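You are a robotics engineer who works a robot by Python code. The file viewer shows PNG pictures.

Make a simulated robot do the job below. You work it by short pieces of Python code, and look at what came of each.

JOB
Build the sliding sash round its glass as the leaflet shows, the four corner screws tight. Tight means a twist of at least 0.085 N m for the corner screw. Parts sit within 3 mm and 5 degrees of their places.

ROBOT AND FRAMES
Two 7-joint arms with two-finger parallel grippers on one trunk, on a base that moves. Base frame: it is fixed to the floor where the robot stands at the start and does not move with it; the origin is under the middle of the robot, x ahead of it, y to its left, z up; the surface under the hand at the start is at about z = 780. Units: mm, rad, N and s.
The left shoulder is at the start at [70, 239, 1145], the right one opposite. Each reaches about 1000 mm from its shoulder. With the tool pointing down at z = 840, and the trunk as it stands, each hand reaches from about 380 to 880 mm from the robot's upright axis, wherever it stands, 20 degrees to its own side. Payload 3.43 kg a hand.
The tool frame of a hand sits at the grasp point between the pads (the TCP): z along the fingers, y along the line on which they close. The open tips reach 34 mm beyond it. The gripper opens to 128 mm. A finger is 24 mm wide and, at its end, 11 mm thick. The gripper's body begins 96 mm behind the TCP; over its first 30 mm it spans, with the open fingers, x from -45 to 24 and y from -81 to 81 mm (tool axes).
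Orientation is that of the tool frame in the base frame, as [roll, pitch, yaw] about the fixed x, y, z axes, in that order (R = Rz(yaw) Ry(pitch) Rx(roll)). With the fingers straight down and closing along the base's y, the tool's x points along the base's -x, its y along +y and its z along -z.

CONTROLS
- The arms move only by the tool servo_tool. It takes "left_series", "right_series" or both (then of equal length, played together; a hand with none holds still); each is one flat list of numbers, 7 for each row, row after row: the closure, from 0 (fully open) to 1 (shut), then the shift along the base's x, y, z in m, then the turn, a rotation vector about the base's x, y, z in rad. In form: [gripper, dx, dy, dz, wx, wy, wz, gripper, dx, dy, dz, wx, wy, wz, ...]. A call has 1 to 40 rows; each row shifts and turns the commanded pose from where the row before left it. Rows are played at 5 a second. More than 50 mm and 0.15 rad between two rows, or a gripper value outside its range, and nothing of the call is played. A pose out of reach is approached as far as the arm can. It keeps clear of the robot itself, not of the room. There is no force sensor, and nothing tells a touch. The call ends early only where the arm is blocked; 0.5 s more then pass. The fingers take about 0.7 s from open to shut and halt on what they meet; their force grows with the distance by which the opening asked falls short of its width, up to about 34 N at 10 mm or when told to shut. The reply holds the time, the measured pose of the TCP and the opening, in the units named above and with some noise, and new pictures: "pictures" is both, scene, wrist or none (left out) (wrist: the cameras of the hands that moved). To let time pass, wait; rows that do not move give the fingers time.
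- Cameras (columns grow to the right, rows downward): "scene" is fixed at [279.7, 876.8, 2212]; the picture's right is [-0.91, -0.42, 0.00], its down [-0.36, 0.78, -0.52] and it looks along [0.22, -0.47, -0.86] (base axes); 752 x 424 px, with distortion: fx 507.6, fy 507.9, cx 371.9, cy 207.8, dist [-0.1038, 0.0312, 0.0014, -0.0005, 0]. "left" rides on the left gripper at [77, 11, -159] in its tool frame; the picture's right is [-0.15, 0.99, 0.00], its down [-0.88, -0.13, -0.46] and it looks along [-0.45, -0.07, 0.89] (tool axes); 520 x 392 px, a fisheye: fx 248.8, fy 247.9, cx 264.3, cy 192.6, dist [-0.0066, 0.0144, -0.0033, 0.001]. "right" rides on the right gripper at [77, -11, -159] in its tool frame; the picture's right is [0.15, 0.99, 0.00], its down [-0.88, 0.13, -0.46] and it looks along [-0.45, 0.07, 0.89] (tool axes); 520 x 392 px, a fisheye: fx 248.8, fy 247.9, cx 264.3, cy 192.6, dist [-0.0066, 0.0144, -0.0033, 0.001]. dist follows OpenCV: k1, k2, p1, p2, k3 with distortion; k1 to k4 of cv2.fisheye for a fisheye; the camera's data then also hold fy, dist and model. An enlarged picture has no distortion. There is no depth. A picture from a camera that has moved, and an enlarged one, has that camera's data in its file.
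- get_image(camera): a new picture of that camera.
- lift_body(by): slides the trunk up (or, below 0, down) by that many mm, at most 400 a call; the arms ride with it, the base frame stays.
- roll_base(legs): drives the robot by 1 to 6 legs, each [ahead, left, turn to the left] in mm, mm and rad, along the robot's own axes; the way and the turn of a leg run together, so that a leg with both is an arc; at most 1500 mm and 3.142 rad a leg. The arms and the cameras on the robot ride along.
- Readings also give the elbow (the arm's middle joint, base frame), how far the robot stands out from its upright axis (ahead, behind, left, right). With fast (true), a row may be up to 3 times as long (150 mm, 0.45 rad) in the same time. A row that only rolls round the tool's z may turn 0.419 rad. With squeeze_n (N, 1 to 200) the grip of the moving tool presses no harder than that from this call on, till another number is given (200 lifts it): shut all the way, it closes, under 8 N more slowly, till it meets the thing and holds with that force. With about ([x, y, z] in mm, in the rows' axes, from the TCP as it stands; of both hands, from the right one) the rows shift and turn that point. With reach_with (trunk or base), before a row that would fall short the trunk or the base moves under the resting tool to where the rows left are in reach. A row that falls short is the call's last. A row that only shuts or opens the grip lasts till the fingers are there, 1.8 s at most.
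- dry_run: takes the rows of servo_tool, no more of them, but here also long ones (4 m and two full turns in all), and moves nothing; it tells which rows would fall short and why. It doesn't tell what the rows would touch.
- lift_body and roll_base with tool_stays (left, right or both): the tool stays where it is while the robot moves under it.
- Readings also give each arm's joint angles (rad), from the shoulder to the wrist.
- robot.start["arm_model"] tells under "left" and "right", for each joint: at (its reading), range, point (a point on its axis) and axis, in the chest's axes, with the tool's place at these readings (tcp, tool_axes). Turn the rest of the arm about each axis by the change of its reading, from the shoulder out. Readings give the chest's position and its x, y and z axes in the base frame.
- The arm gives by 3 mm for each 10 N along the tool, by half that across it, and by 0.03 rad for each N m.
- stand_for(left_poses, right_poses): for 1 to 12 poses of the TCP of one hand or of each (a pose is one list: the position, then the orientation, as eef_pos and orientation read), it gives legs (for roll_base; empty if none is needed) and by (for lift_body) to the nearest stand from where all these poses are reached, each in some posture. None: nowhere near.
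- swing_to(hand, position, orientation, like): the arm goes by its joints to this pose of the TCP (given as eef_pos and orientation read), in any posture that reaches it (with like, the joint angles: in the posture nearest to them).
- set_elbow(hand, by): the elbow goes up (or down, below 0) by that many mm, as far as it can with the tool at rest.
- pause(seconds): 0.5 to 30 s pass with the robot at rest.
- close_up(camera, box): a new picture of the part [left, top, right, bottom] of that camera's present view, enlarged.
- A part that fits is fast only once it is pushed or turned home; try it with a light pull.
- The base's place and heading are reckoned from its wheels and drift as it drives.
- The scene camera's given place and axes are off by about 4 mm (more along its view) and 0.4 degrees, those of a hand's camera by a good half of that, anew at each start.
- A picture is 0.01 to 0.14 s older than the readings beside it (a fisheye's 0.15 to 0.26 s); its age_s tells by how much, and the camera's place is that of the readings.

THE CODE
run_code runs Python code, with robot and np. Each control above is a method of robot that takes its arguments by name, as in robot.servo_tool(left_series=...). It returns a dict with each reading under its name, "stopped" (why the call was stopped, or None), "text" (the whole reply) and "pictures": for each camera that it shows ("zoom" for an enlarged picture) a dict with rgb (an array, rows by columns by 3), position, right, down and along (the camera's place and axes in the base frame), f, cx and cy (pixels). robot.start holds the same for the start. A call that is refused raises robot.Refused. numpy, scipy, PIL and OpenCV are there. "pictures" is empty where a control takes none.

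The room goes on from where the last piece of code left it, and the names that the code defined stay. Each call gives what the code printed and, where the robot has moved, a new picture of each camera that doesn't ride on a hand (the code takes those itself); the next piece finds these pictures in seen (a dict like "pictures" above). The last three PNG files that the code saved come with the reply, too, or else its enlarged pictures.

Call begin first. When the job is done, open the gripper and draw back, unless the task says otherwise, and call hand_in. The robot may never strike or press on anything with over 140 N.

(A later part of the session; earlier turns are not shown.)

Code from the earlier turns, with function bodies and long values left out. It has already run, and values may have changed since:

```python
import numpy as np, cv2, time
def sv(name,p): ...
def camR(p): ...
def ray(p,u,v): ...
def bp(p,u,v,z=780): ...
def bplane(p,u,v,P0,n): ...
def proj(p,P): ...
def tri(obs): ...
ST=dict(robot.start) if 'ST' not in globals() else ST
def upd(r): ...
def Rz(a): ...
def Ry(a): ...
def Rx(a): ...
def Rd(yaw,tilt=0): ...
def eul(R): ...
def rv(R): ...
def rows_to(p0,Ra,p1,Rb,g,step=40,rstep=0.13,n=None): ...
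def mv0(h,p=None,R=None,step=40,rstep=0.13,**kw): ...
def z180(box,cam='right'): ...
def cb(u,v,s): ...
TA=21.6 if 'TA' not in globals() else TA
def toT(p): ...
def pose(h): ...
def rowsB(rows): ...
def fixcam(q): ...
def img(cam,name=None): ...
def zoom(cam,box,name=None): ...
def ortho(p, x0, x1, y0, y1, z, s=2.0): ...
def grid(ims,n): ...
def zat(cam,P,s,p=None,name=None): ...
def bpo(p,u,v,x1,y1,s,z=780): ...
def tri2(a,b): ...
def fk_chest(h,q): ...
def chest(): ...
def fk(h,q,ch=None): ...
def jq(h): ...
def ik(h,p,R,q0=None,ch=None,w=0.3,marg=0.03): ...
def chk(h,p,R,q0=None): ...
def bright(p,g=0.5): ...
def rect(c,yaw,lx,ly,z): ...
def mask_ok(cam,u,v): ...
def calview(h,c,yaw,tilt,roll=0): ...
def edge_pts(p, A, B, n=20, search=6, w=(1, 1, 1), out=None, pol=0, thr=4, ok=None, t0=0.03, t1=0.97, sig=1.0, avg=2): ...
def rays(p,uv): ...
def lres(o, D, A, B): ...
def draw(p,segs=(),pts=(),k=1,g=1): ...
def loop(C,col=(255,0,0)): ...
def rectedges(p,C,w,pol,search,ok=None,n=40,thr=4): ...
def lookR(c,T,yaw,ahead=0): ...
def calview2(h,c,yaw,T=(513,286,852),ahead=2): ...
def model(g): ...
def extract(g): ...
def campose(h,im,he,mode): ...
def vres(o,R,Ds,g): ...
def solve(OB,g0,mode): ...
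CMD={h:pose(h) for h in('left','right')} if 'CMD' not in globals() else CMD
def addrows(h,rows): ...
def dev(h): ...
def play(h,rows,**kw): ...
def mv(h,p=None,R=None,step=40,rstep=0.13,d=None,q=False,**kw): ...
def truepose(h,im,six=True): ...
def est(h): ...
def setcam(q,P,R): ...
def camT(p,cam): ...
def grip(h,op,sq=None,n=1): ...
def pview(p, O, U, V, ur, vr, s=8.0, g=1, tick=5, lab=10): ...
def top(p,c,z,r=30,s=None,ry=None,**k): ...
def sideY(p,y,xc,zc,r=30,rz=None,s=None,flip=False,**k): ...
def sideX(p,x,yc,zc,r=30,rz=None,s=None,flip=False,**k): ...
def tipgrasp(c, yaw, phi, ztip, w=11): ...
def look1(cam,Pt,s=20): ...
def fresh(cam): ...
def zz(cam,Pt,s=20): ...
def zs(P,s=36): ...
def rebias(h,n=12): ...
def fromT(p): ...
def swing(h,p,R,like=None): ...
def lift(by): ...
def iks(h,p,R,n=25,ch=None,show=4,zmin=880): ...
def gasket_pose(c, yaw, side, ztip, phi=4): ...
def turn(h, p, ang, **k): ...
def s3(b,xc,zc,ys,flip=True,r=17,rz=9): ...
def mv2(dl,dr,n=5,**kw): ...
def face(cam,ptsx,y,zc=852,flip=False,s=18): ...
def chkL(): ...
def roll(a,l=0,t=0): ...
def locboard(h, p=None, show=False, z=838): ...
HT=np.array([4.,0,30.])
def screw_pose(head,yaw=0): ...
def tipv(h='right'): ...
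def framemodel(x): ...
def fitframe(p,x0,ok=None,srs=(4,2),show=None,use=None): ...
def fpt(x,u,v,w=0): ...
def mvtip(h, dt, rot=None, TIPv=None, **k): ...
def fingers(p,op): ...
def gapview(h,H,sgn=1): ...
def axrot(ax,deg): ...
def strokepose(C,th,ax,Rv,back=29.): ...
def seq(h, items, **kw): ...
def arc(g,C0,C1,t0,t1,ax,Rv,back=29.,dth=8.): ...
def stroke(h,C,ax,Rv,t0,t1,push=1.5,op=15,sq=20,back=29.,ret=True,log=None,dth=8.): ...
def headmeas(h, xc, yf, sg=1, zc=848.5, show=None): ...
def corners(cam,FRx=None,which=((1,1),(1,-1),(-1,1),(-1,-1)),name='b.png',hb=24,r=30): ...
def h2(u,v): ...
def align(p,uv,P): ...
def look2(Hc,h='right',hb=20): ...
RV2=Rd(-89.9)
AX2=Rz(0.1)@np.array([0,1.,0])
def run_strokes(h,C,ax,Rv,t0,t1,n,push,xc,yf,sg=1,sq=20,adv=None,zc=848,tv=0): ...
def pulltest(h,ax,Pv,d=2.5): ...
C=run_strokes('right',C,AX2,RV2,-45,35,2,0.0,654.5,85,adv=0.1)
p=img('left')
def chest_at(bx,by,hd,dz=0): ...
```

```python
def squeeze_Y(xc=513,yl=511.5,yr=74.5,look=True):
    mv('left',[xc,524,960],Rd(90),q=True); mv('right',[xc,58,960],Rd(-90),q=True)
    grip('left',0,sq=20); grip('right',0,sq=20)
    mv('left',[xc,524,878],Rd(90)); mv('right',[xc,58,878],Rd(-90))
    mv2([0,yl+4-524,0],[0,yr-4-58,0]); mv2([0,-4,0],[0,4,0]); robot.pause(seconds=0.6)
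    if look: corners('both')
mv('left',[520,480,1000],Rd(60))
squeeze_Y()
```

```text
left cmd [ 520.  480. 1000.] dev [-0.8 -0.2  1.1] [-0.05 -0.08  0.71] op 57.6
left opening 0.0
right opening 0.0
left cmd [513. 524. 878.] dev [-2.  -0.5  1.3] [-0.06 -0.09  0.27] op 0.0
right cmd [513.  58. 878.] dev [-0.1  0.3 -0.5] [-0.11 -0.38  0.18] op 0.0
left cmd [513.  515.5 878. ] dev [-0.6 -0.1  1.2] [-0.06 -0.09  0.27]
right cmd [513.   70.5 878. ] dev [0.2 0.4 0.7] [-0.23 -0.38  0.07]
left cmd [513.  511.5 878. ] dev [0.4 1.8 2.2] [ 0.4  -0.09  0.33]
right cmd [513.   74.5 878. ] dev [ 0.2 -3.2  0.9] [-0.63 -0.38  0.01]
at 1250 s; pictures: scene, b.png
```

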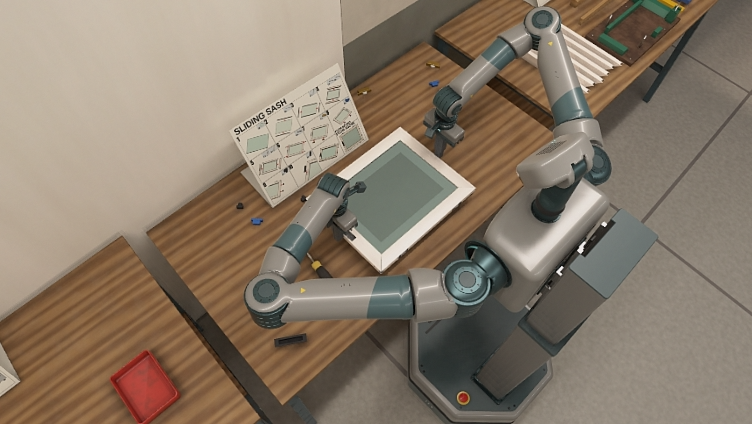

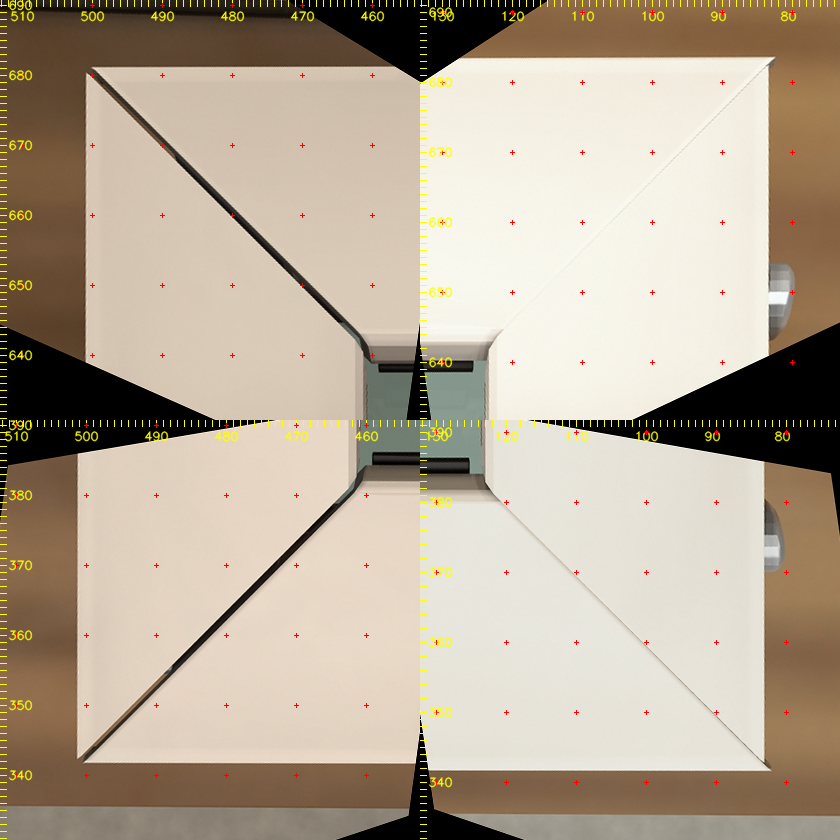

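```python
mv2([0,12,0],[0,-12,0]); mv2([0,0,100],[0,0,100])
mv('right',[450,0,1020],Rd(-30)); mv('left',[520,420,1020],Rd(45))
grip('left',20,sq=20)
roll(0,0,np.radians(-42))
CMD['left']=pose('left'); CMD['right']=pose('right'); print(CMD['left'][0],CMD['right'][0])
P3=np.array([698.6,-225,821.6]); p,R=screw_pose(P3,-10)
mv('left',[640,-120,980],Rd(-10,15)); mv('left',p+[0,0,70],R); mv('left',p+[0,0,18],R); robot.pause(seconds=0.6)
z=zz('left',P3,24); sv('a.png',top(z,P3,824,r=22,s=12,tick=1,lab=5)); sv('b.png',z); print(jq('left'),est('left')[0])
```

```text
left cmd [513.  523.5 878. ] dev [0.3 0.7 0.9] [ 0.   -0.03  0.27]
right cmd [513.   62.5 878. ] dev [-0.5 -0.1 -0.2] [-0.06 -0.32  0.18]
left cmd [513.  523.5 978. ] dev [ 0.7 -0.2  1.4] [ 0.   -0.03  0.39]
right cmd [513.   62.5 978. ] dev [-1.5  0.4 -0.4] [-0.06 -0.32  0.18]
right cmd [ 450.   -0. 1020.] dev [0.  0.2 1.3] [ 0.13 -0.07 -0.  ] op 0.0
left cmd [ 520.  420. 1020.] dev [ 0.2 -0.3  1.1] [0.23 0.07 0.53] op 0.0
left opening 20.1
left dev [1.5  0.43 2.1 ] [ 0.21 -0.11  0.46]
right dev [ 0.65 -0.43  0.8 ] [ 0.14 -0.05 -0.11]
base [ 24.7 246.3   0. ] -43.09
[ 505.483   36.439 1022.1  ] [ 166.86  -223.682 1020.8  ]
left cmd [ 640. -120.  980.] dev [ 0.5  0.7 -0.9] [0.23 0.18 0.11] op 20.1
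left cmd [ 689.7 -223.4  920.5] dev [-1.7 -1.1 -1.1] [ 0.02 -0.04  0.24] op 20.1
left cmd [ 689.7 -223.4  868.5] dev [ 0.8 -1.2  0.2] [-0.06 -0.15  0.27] op 20.1
[ 1.557  0.225 -1.728  1.161 -1.965  1.405 -1.555] [ 690.169 -224.151  868.616]
at 1265 s; pictures: scene, a.png, b.png
```

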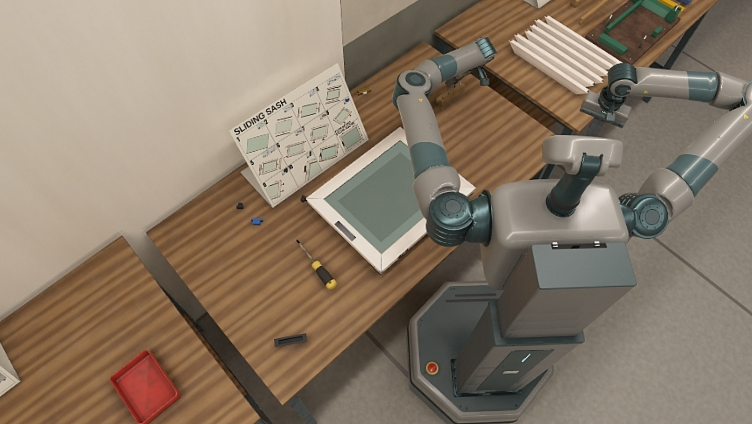

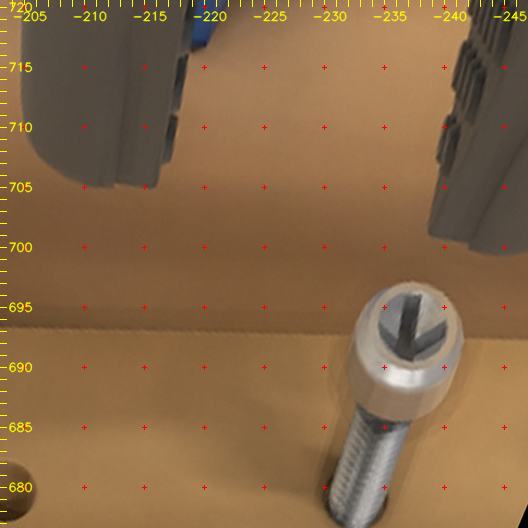

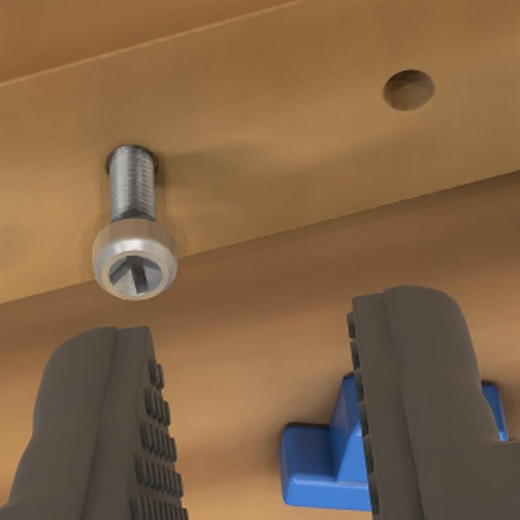

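```python
P3=np.array([694.0,-237.2,821.6]); p,R=screw_pose(P3+[-0.3,0.7,0],-10)
mv('left',p+[0,0,18],R); mv('left',p+[0,0,8],R); robot.pause(seconds=0.6)
def toolview(z,P,r=20):
    # plane through P square to the vertical, axes of the hand's yaw
    Pt,Rt=z['tool']; y=Rt[:,1].copy(); y[2]=0; y/=np.linalg.norm(y); x=np.cross(y,[0,0,1.])
    O=Pt+Rt@HT; O[2]=P[2]
    return pview(z,O,y,x,(r,-r),(-r,r),260/r,tick=1,lab=5)
z=zz('left',P3,24); sv('a.png',toolview(z,[0,0,824])); print(est('left')[0])
```

```text
left cmd [ 684.8 -234.9  868.5] dev [ 1.  -1.8 -0.5] [ 0.07 -0.11  0.32] op 20.1
left cmd [ 684.8 -234.9  858.5] dev [-0.6 -1.1 -1.2] [-0.07 -0.2   0.27] op 20.1
[ 684.436 -235.588  857.748]
at 1267 s; pictures: scene, a.png
```

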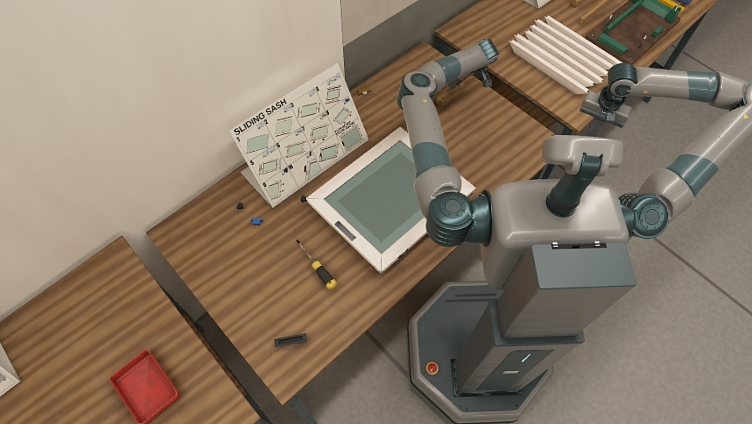

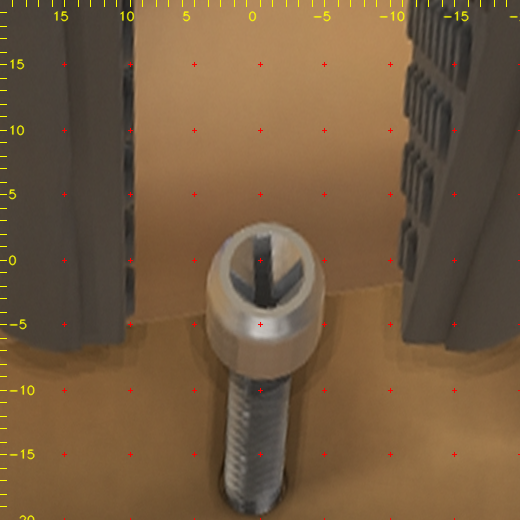

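```python
mv('left',d=[0,0,-7.3]); robot.pause(seconds=0.5)
grip('left',0,sq=20); robot.pause(seconds=0.5); z1=zz('left',P3,24)
mv('left',d=[0,0,25],step=10); mv('left',d=[0,0,35]); robot.pause(seconds=0.5)
TIP=np.array([18.8,0,64.0]); AX=np.array([0.40,0,0.917])
t,a=tipv('left'); z2=zz('left',t-a*15,24)
sv('a.png',grid([z1,draw(z2,[(t,t-a*35)])],2))
```

```text
left cmd [ 684.8 -234.9  851.2] dev [ 1.4 -0.2 -1.1] [ 0.07 -0.11  0.32] op 20.1
left opening 8.0
left cmd [ 684.8 -234.9  876.2] dev [-0.4 -0.7 -0.9] [ 0.11 -0.17  0.23] op 8.0
left cmd [ 684.8 -234.9  911.2] dev [-1.2  0.6  0.1] [ 0.11 -0.17  0.23] op 8.0
at 1272 s; pictures: scene, a.png
```

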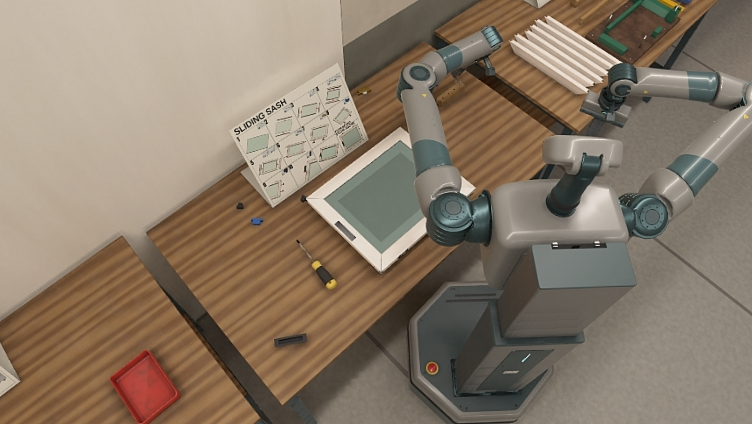

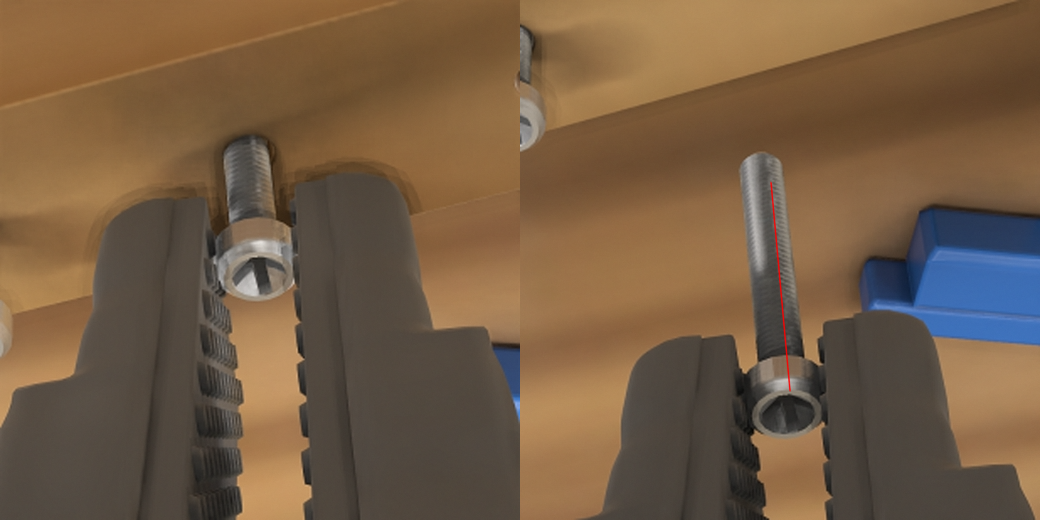

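```python
TIP=np.array([20.0,-1.0,64.0]); AX=np.array([0.41,-0.008,0.912])
mv('left',[600,-120,1020],Rd(-10,10)); mv('left',[505,36,1060],Rd(0))
roll(0,0,np.radians(42.5))
CMD['left']=pose('left'); CMD['right']=pose('right'); print(CMD['left'][0],CMD['right'][0])
mv('left',[540,560,1040],Rd(70))
mv('right',[560,280,1080],Rd(0)); robot.pause(seconds=0.6)
p=img('right'); FR=fitframe(p,[511.3,292.8,0.15,857.5],srs=(8,4,2),show='a.png')
corners('right')
```

```text
left cmd [ 600. -120. 1020.] dev [ 0.2 -1.3 -2.5] [-0.22 -0.1   0.02] op 8.0
left cmd [ 505.   36. 1060.] dev [-0.3 -0.6  0.3] [ 0.09 -0.06 -0.15] op 8.0
left dev [-0.61 -1.38 -0.1 ] [-0.05  0.11 -0.25]
right dev [ 0.1  -2.03  0.2 ] [-0.12 -0.07  0.  ]
base [ 25.6 247.6   0. ] 0.86
[ 516.887  428.145 1059.9  ] [ 454.346    5.868 1021.   ]
left cmd [ 540.  560. 1040.] dev [ 1.1 -0.3  0.2] [-0.15  0.09 -0.18] op 8.0
right cmd [ 560.  280. 1080.] dev [-0.4 -0.2 -0.8] [ 0.03  0.23 -0.09] op 0.0
frame [512.1  291.87   0.46 856.96] [(1, 0, 13), (1, 1, 25), (1, 2, 7), (1, 3, 23)] 0.18
at 1282 s; pictures: scene, a.png, b.png
```

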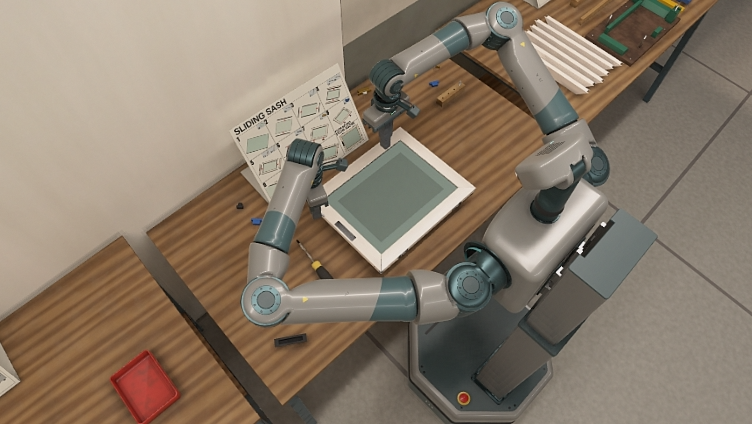

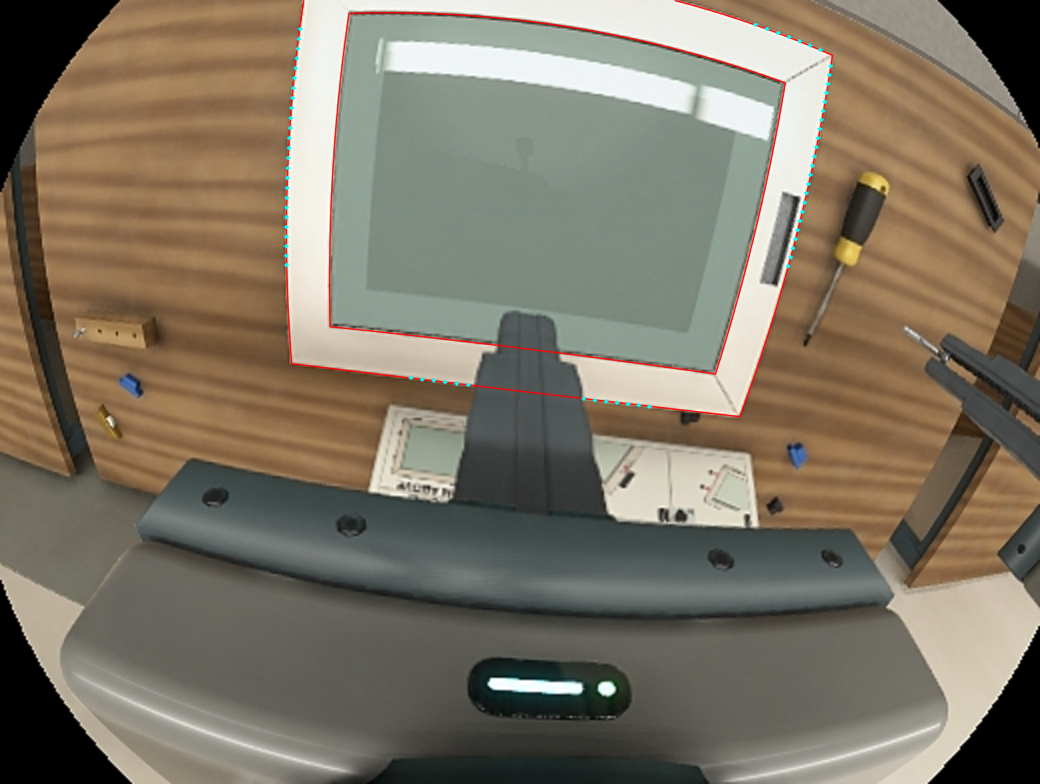

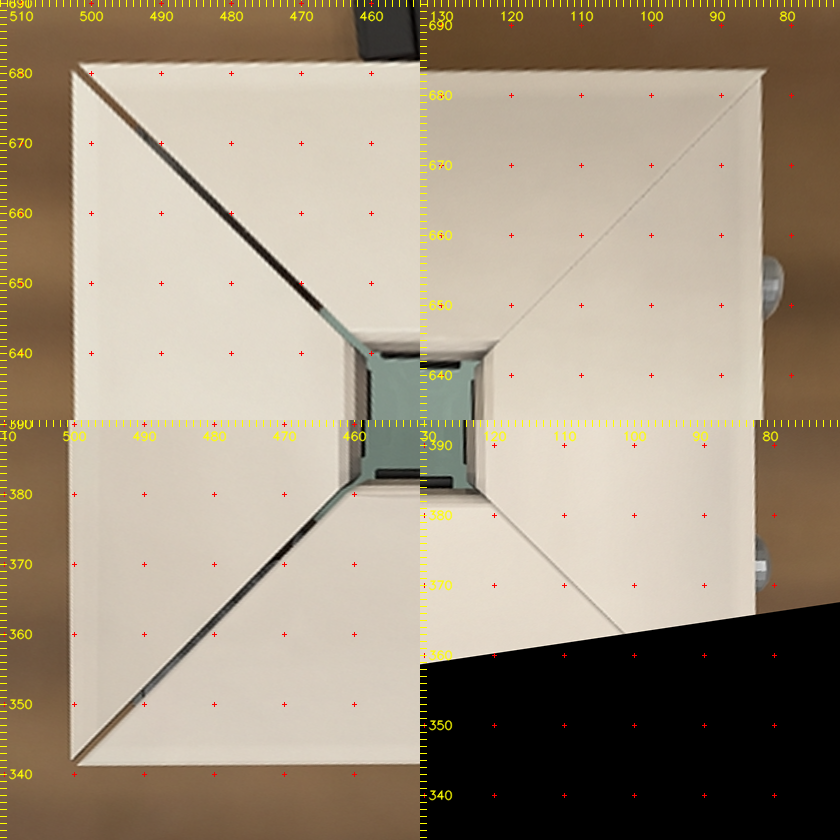

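```python
grip('right',56)
RH=Rd(-89.6)
mv('right',[640,280,980],Rd(-50)); mv('right',[662,280,930],RH); mv('right',[662,280,898],RH); robot.pause(seconds=0.6)
z=zz('right',[662,290,857],50)
sv('a.png',top(z,[662,290],857,r=40,s=9,tick=1)); print(est('right')[0],z['position'],jq('right'))
```

```text
right opening 55.5
right cmd [640. 280. 980.] dev [-1.5  0.5  0.8] [ 0.14 -0.08  0.06] op 55.5
right cmd [662. 280. 930.] dev [-2.4  1.6 -0.3] [0.17 0.04 0.01] op 55.5
right cmd [662. 280. 898.] dev [-1.6  1.6 -0.4] [0.06 0.15 0.01] op 55.5
[661.018 280.986 897.752] [ 650.304  358.476 1054.224] [ 1.887  0.094 -2.1    1.443 -1.162  1.145 -0.391]
at 1288 s; pictures: scene, a.png
```

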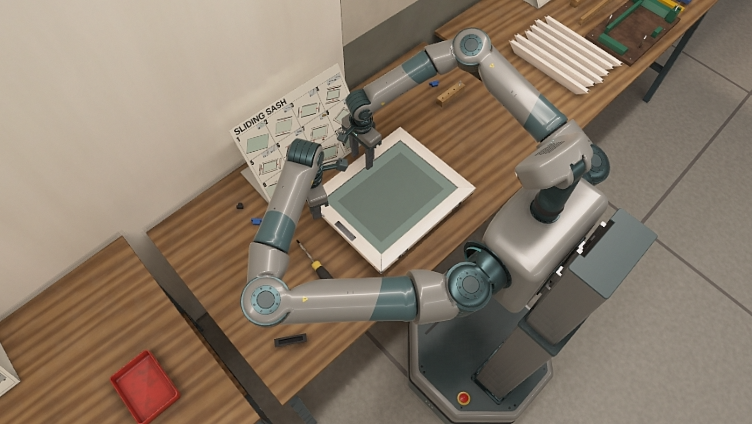

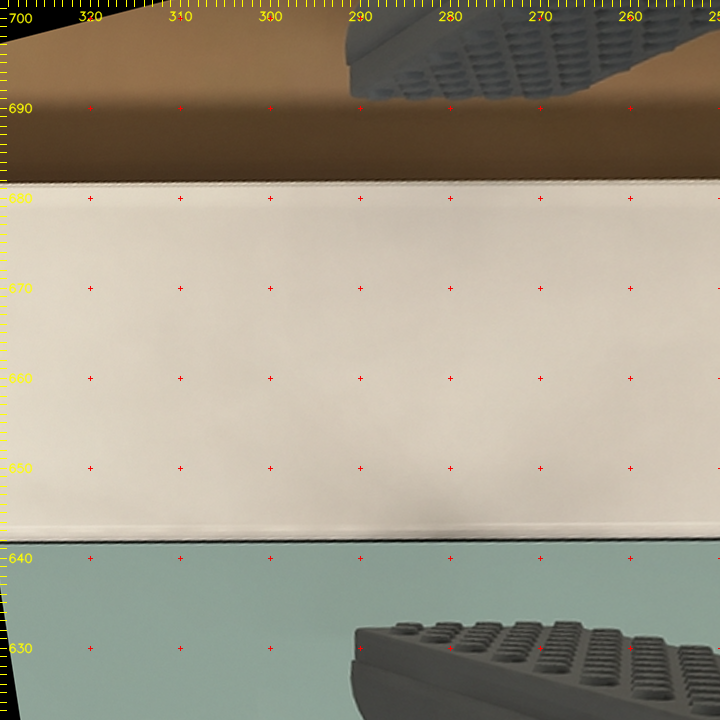

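```python
mv('right',[661.5,280,888.3],RH); grip('right',0,sq=20); print(dev('right'))
H3=np.array([652.6,502.3,848.2]); R3=Rd(90.4,-65.5); print(R3@AX)
pp=H3+[0,11,0]-R3@TIP
q=chk('left',[640,620,950],Rd(90,-30)); q=chk('left',pp,R3,q)
mv('left',[620,600,980],Rd(90,0)); mv('left',[645,620,930],Rd(90,-30)); mv('left',pp+[0,15,15],R3); mv('left',pp,R3); robot.pause(seconds=0.6)
t,a=tipv('left'); z=zz('left',H3+[0,15,0],26)
S0=img('scene'); zsn=zs([662+12,515-15,850],12)
sv('a.png',draw(z,[(t,t-a*35)],k=2)); sv('b.png',draw(zsn,k=2)); print(t,a,jq('left'))
```

```text
right cmd [661.5 280.  888.3] dev [-0.6  2.2  1. ] [0.06 0.15 0.01] op 55.5
right opening 39.8
(array([-0.361,  1.123,  0.1  ]), array([-0.058,  0.148,  0.012]))
[ 0.015 -1.    -0.005]
[ 1.495  1.071 -1.432  1.528 -1.136  1.419 -1.151] err 0.0 elbow [ 322.  852. 1132.] wrist [ 640.  738. 1154.]
[ 1.039  0.987 -1.211  1.237 -0.639  1.303 -1.65 ] err 0.0 elbow [ 320.  832. 1022.] wrist [650. 795. 954.]
left cmd [620. 600. 980.] dev [-0.6 -2.4  0.7] [-0.06 -0.21  0.1 ] op 8.0
left cmd [645. 620. 930.] dev [ 0.  -0.7  0.4] [ 0.21  0.08 -0.17] op 8.0
left cmd [651.1 594.8 871.5] dev [-0.4 -0.8 -1.4] [ 0.24 -0.2   0.09] op 8.0
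left cmd [651.1 579.8 856.5] dev [ 0.5 -0.7  0.1] [ 0.13 -0.04  0.07] op 8.0
[652.991 512.906 848.128] [ 0.016 -1.    -0.007] [ 1.077  1.007 -1.276  1.265 -0.604  1.272 -1.662]
at 1297 s; pictures: scene, a.png, b.png
```

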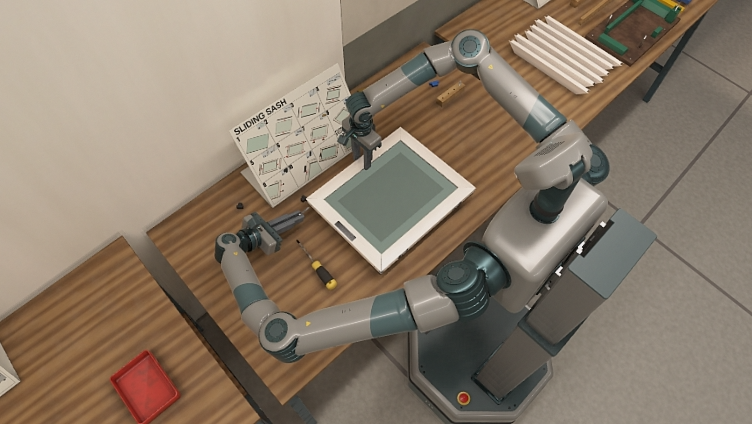

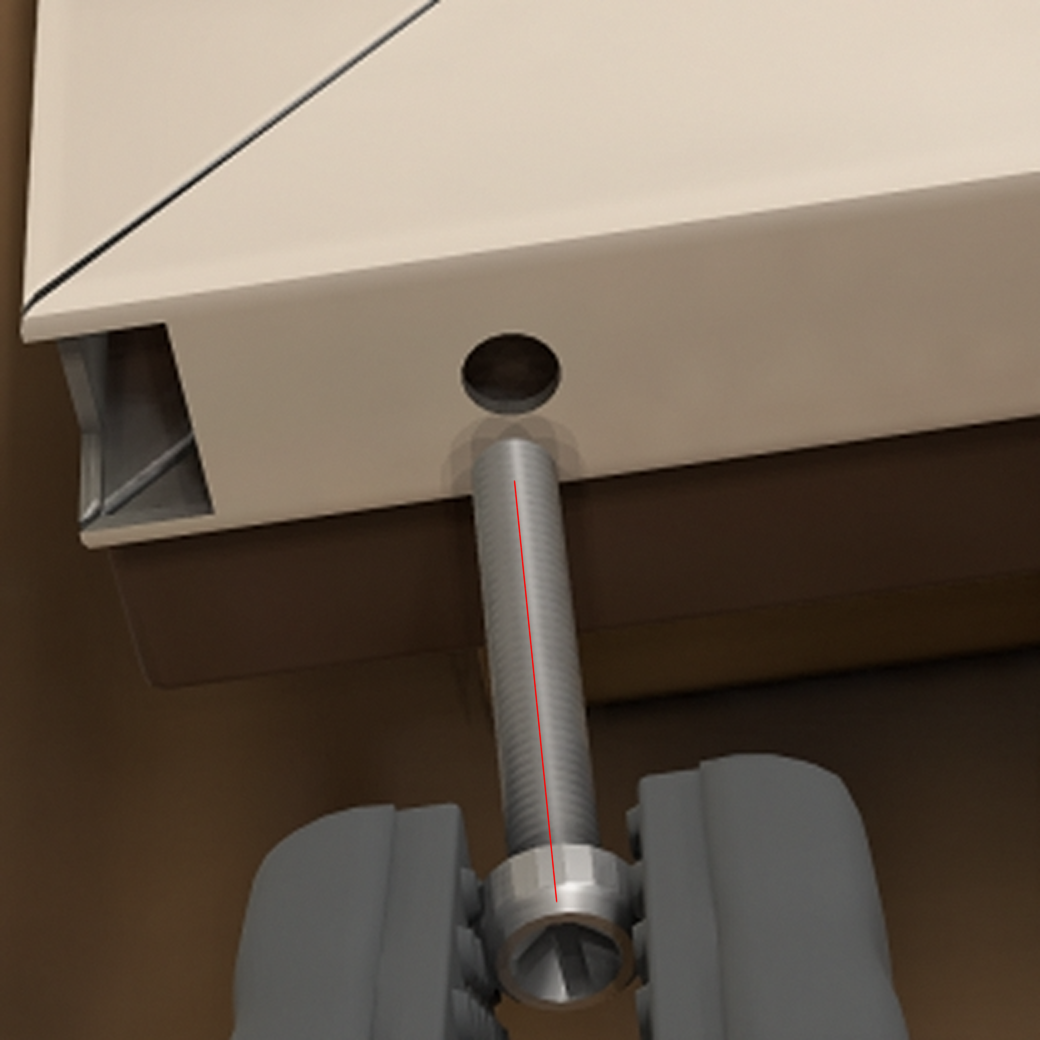

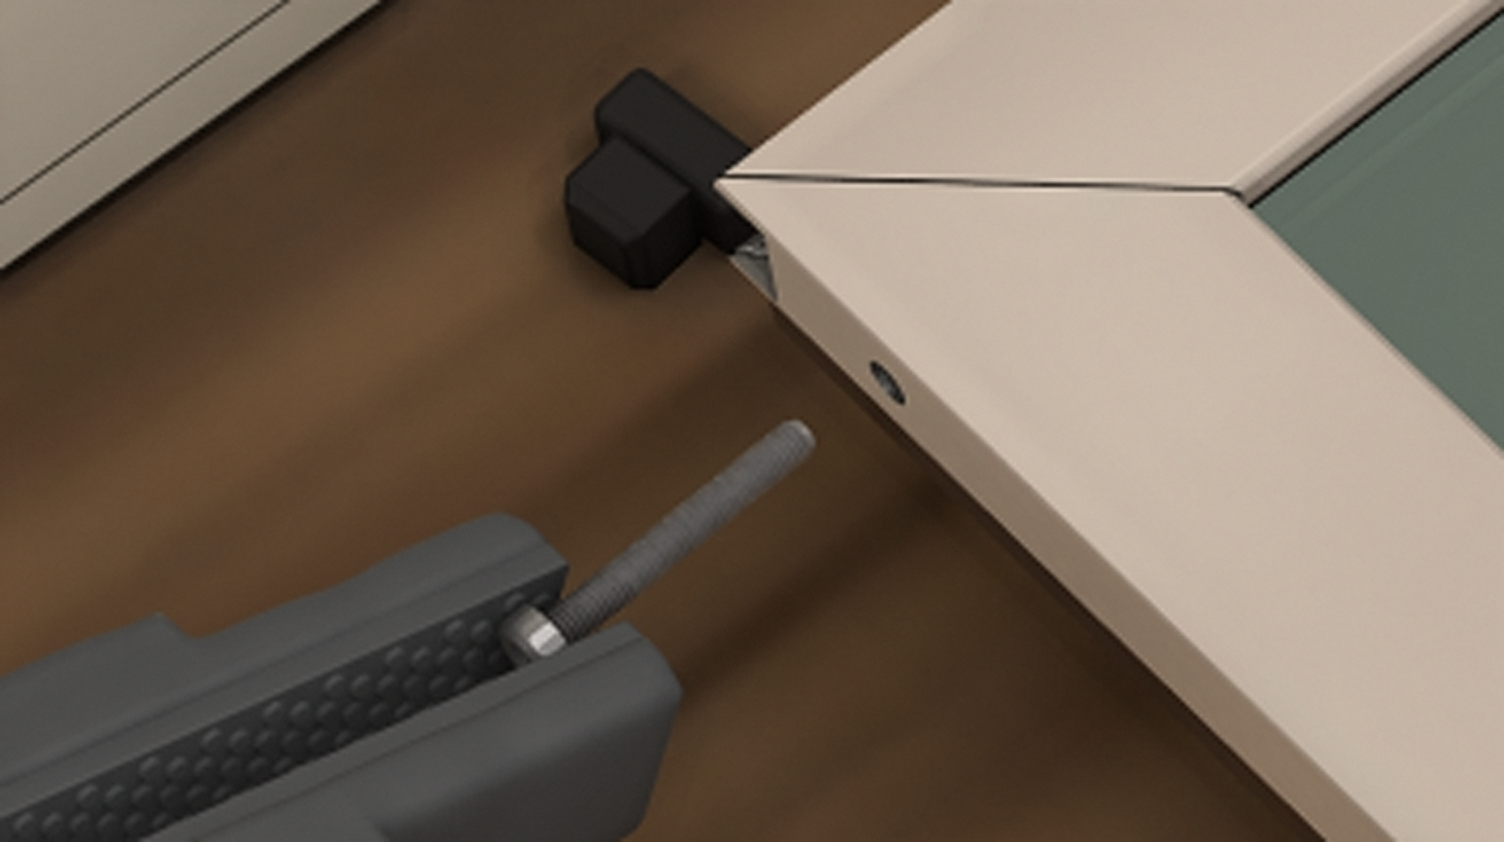

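```python
Hh=bp(z,*h2(511,374),847.8); print('hole',Hh)
zs2=align(zsn,h2(888,383),Hh)
T1,e1=tri([(z,*h2(515,470)),(zs2,*h2(803,433))]); T2,e2=tri([(z,*h2(556,897)),(zs2,*h2(545,629))])
print(T1,e1,T2,e2,(T1-T2)/np.linalg.norm(T1-T2),np.linalg.norm(T1-T2))
print('hole-tip',Hh-T1, 'model tip',t)
print(ray(z,*h2(515,470)),ray(zs2,*h2(803,433)))
```

```text
hole [652.709 502.615 847.8  ]
[652.874 514.044 849.901] [0.15, 0.15] [652.386 550.009 850.976] [0.2, 0.2] [ 0.014 -0.999 -0.03 ] 35.984917570014574
hole-tip [ -0.165 -11.429  -2.101] model tip [652.991 512.906 848.128]
[ 0.047 -0.78  -0.624] [ 0.457 -0.263 -0.85 ]
at 1297 s; pictures: none, as the robot has not moved
```

```python
P,R=z['tool']; TIP=R.T@(T1-P); AX=R.T@((T1-T2)/np.linalg.norm(T1-T2)); print(TIP,AX)
mvtip('left',[-0.15,0,-1.8],Rx(-1.3)); mvtip('left',[0.06,-8.5,0]); robot.pause(seconds=0.6)
H3=Hh.copy(); z=look2(H3,'left'); zsn=zs([662+12,515-15,850],12); sv('b.png',draw(zsn,k=2))
```

```text
[21.138 -0.894 62.226] [ 0.389 -0.006  0.921]
left cmd [651.  580.  853.3] dev [-0.4 -0.  -0.3] [0.05 0.03 0.13] op 8.0
left cmd [651.  571.5 853.3] dev [ 0.5 -0.5 -1.9] [ 0.05 -0.02  0.13] op 8.0
tip [652.8 505.6 847. ] [ 0.014 -1.    -0.006]
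at 1299 s; pictures: scene, a.png, b.png
```

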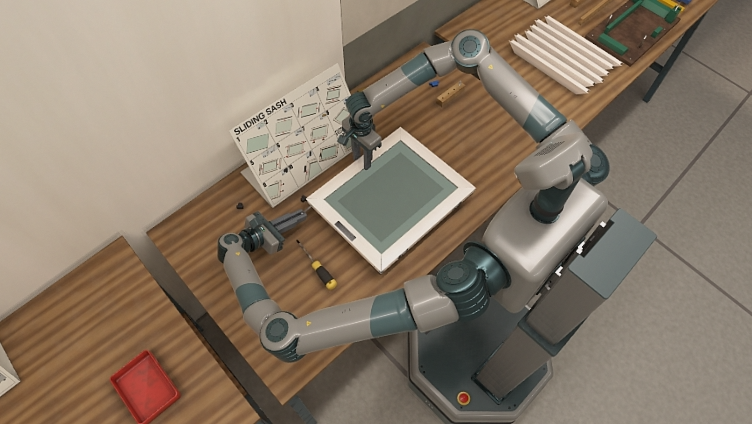

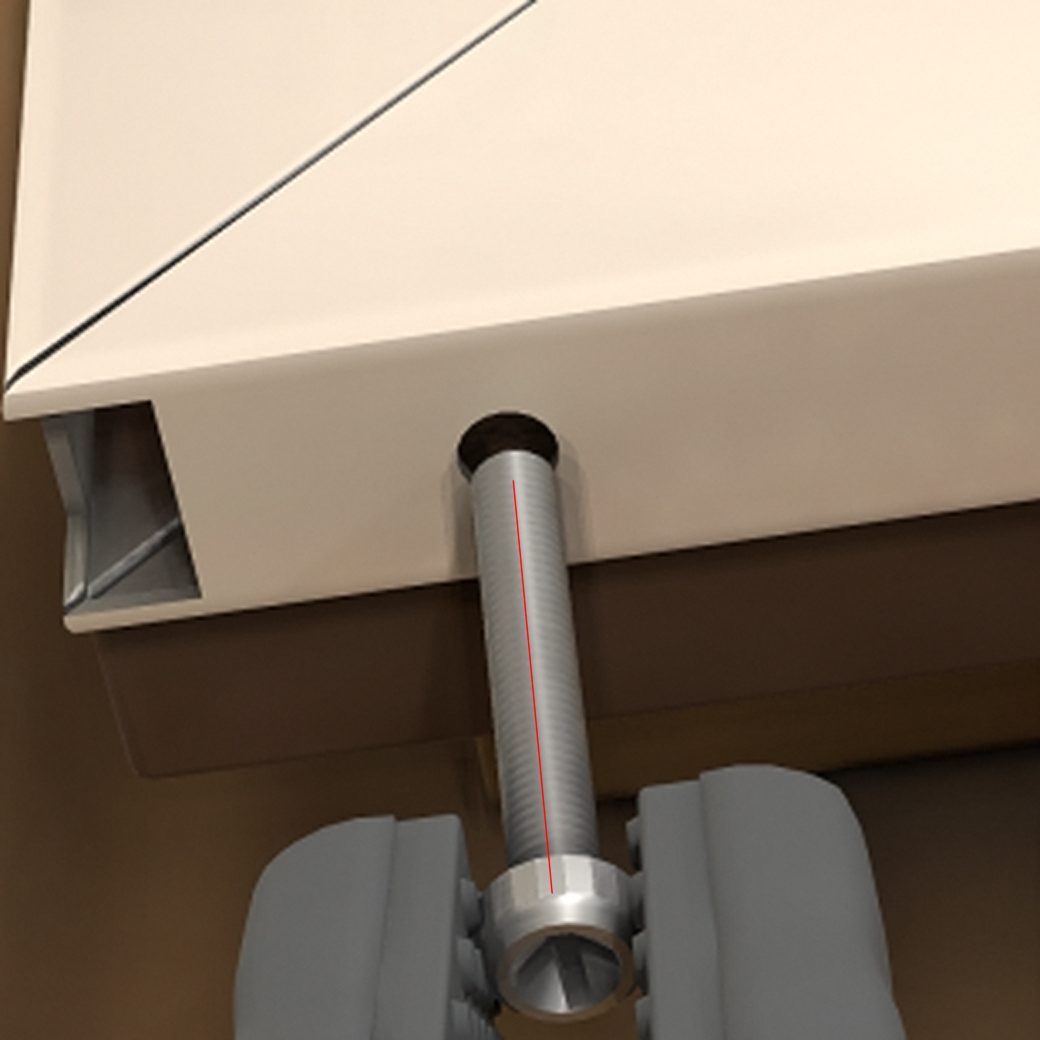

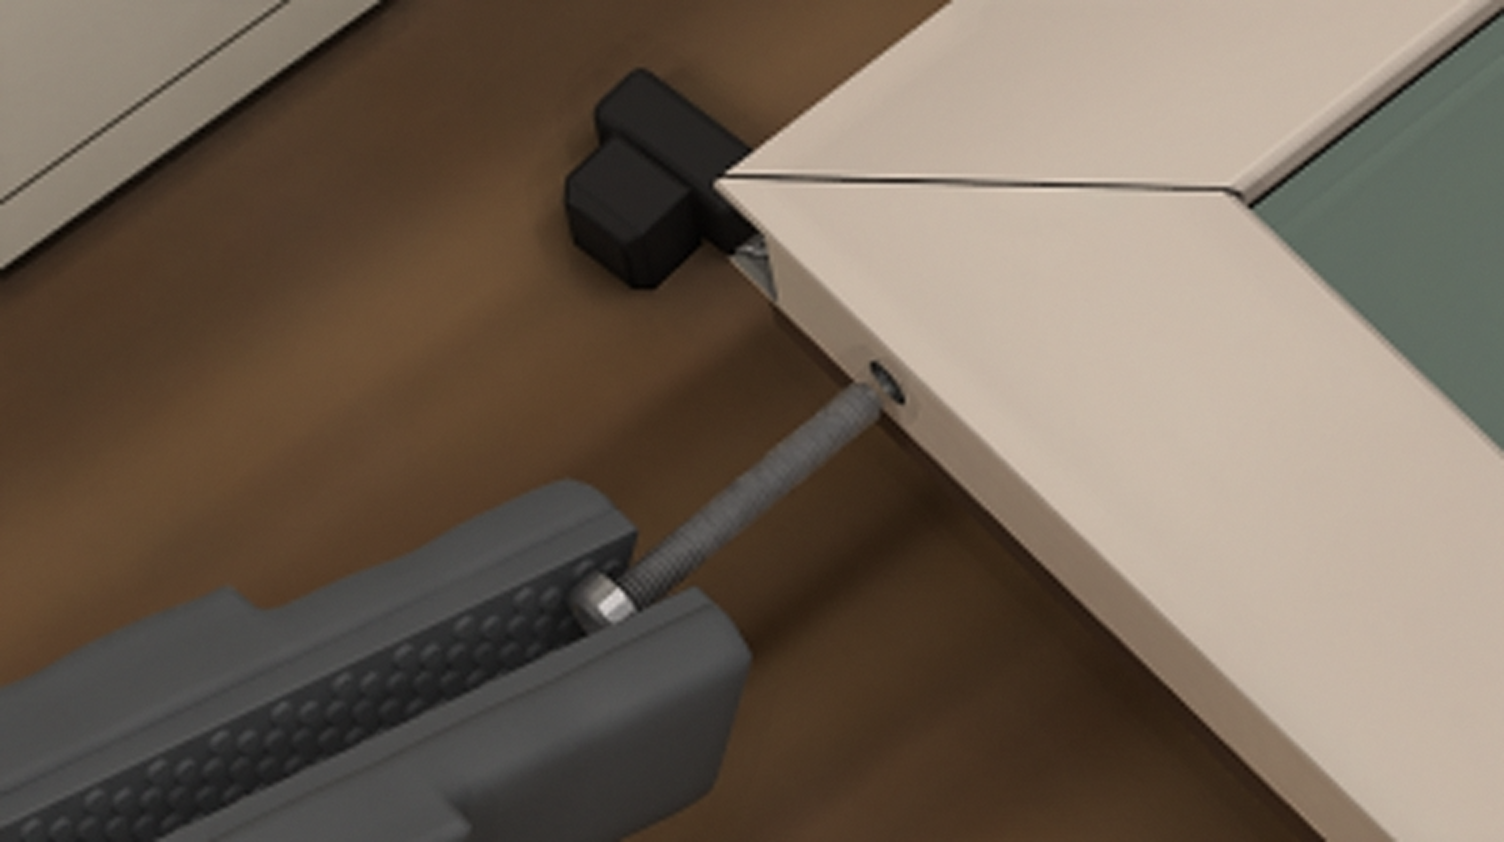

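```python
D3=np.array([0.007,-1,0])
mv('left',d=D3*7+[0.1,0,0],step=1.5); robot.pause(seconds=0.5); za=look2(H3,'left')
print(dev('left'))
sv('b.png',za)
```

```text
left cmd [651.2 564.5 853.3] dev [-1.3 -0.1 -0.2] [0.05 0.03 0.02] op 8.0
tip [651.7 498.9 848. ] [ 0.013 -1.    -0.006]
(array([-1.316, -0.087, -0.156]), array([0.05 , 0.027, 0.02 ]))
at 1301 s; pictures: scene, a.png, b.png
```

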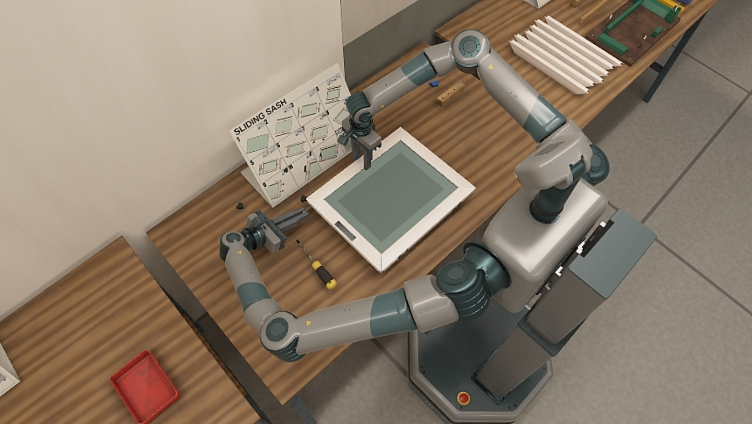

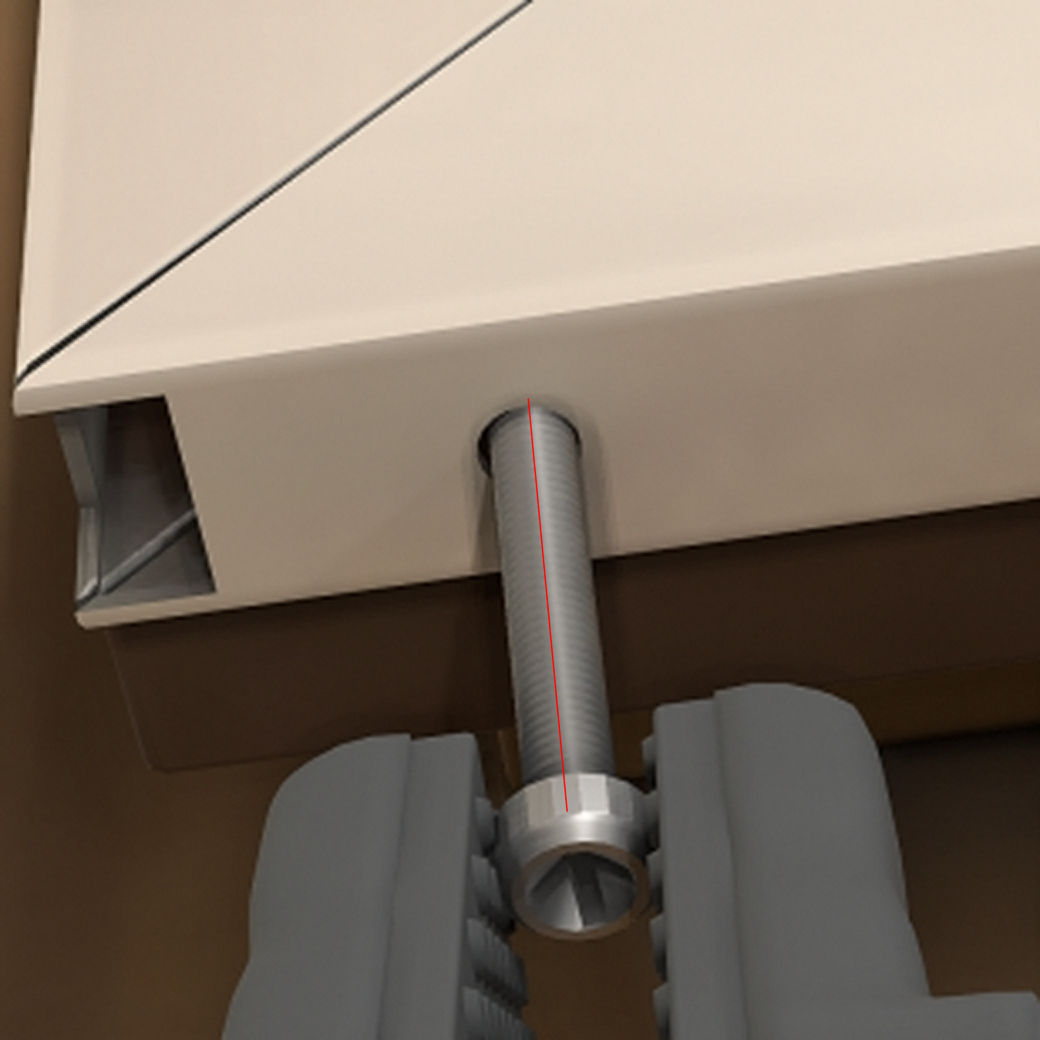

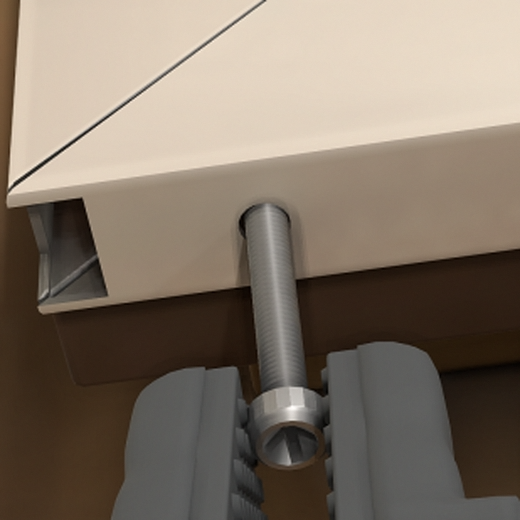

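```python
mv('left',d=D3*11+[0.4,0,-0.3],step=3); robot.pause(seconds=0.5); za=look2(H3,'left')
mv('left',d=D3*11.5+[0.1,0,0],step=3); robot.pause(seconds=0.5); zb=look2(H3,'left')
sv('b.png',grid([za,zb],2)); print(dev('right'))
```

```text
left cmd [651.7 553.5 853. ] dev [-0.3  1.7 -1.3] [ 0.05 -0.02  0.13] op 8.0
tip [653. 489. 847.] [ 0.014 -1.    -0.006]
left cmd [651.9 542.  853. ] dev [-0.5 -0.9  0.2] [0.05 0.03 0.13] op 8.0
tip [653.  475.9 848. ] [ 0.014 -1.    -0.006]
(array([-0.584,  1.142,  0.1  ]), array([-0.058,  0.034,  0.012]))
at 1305 s; pictures: scene, a.png, b.png
```

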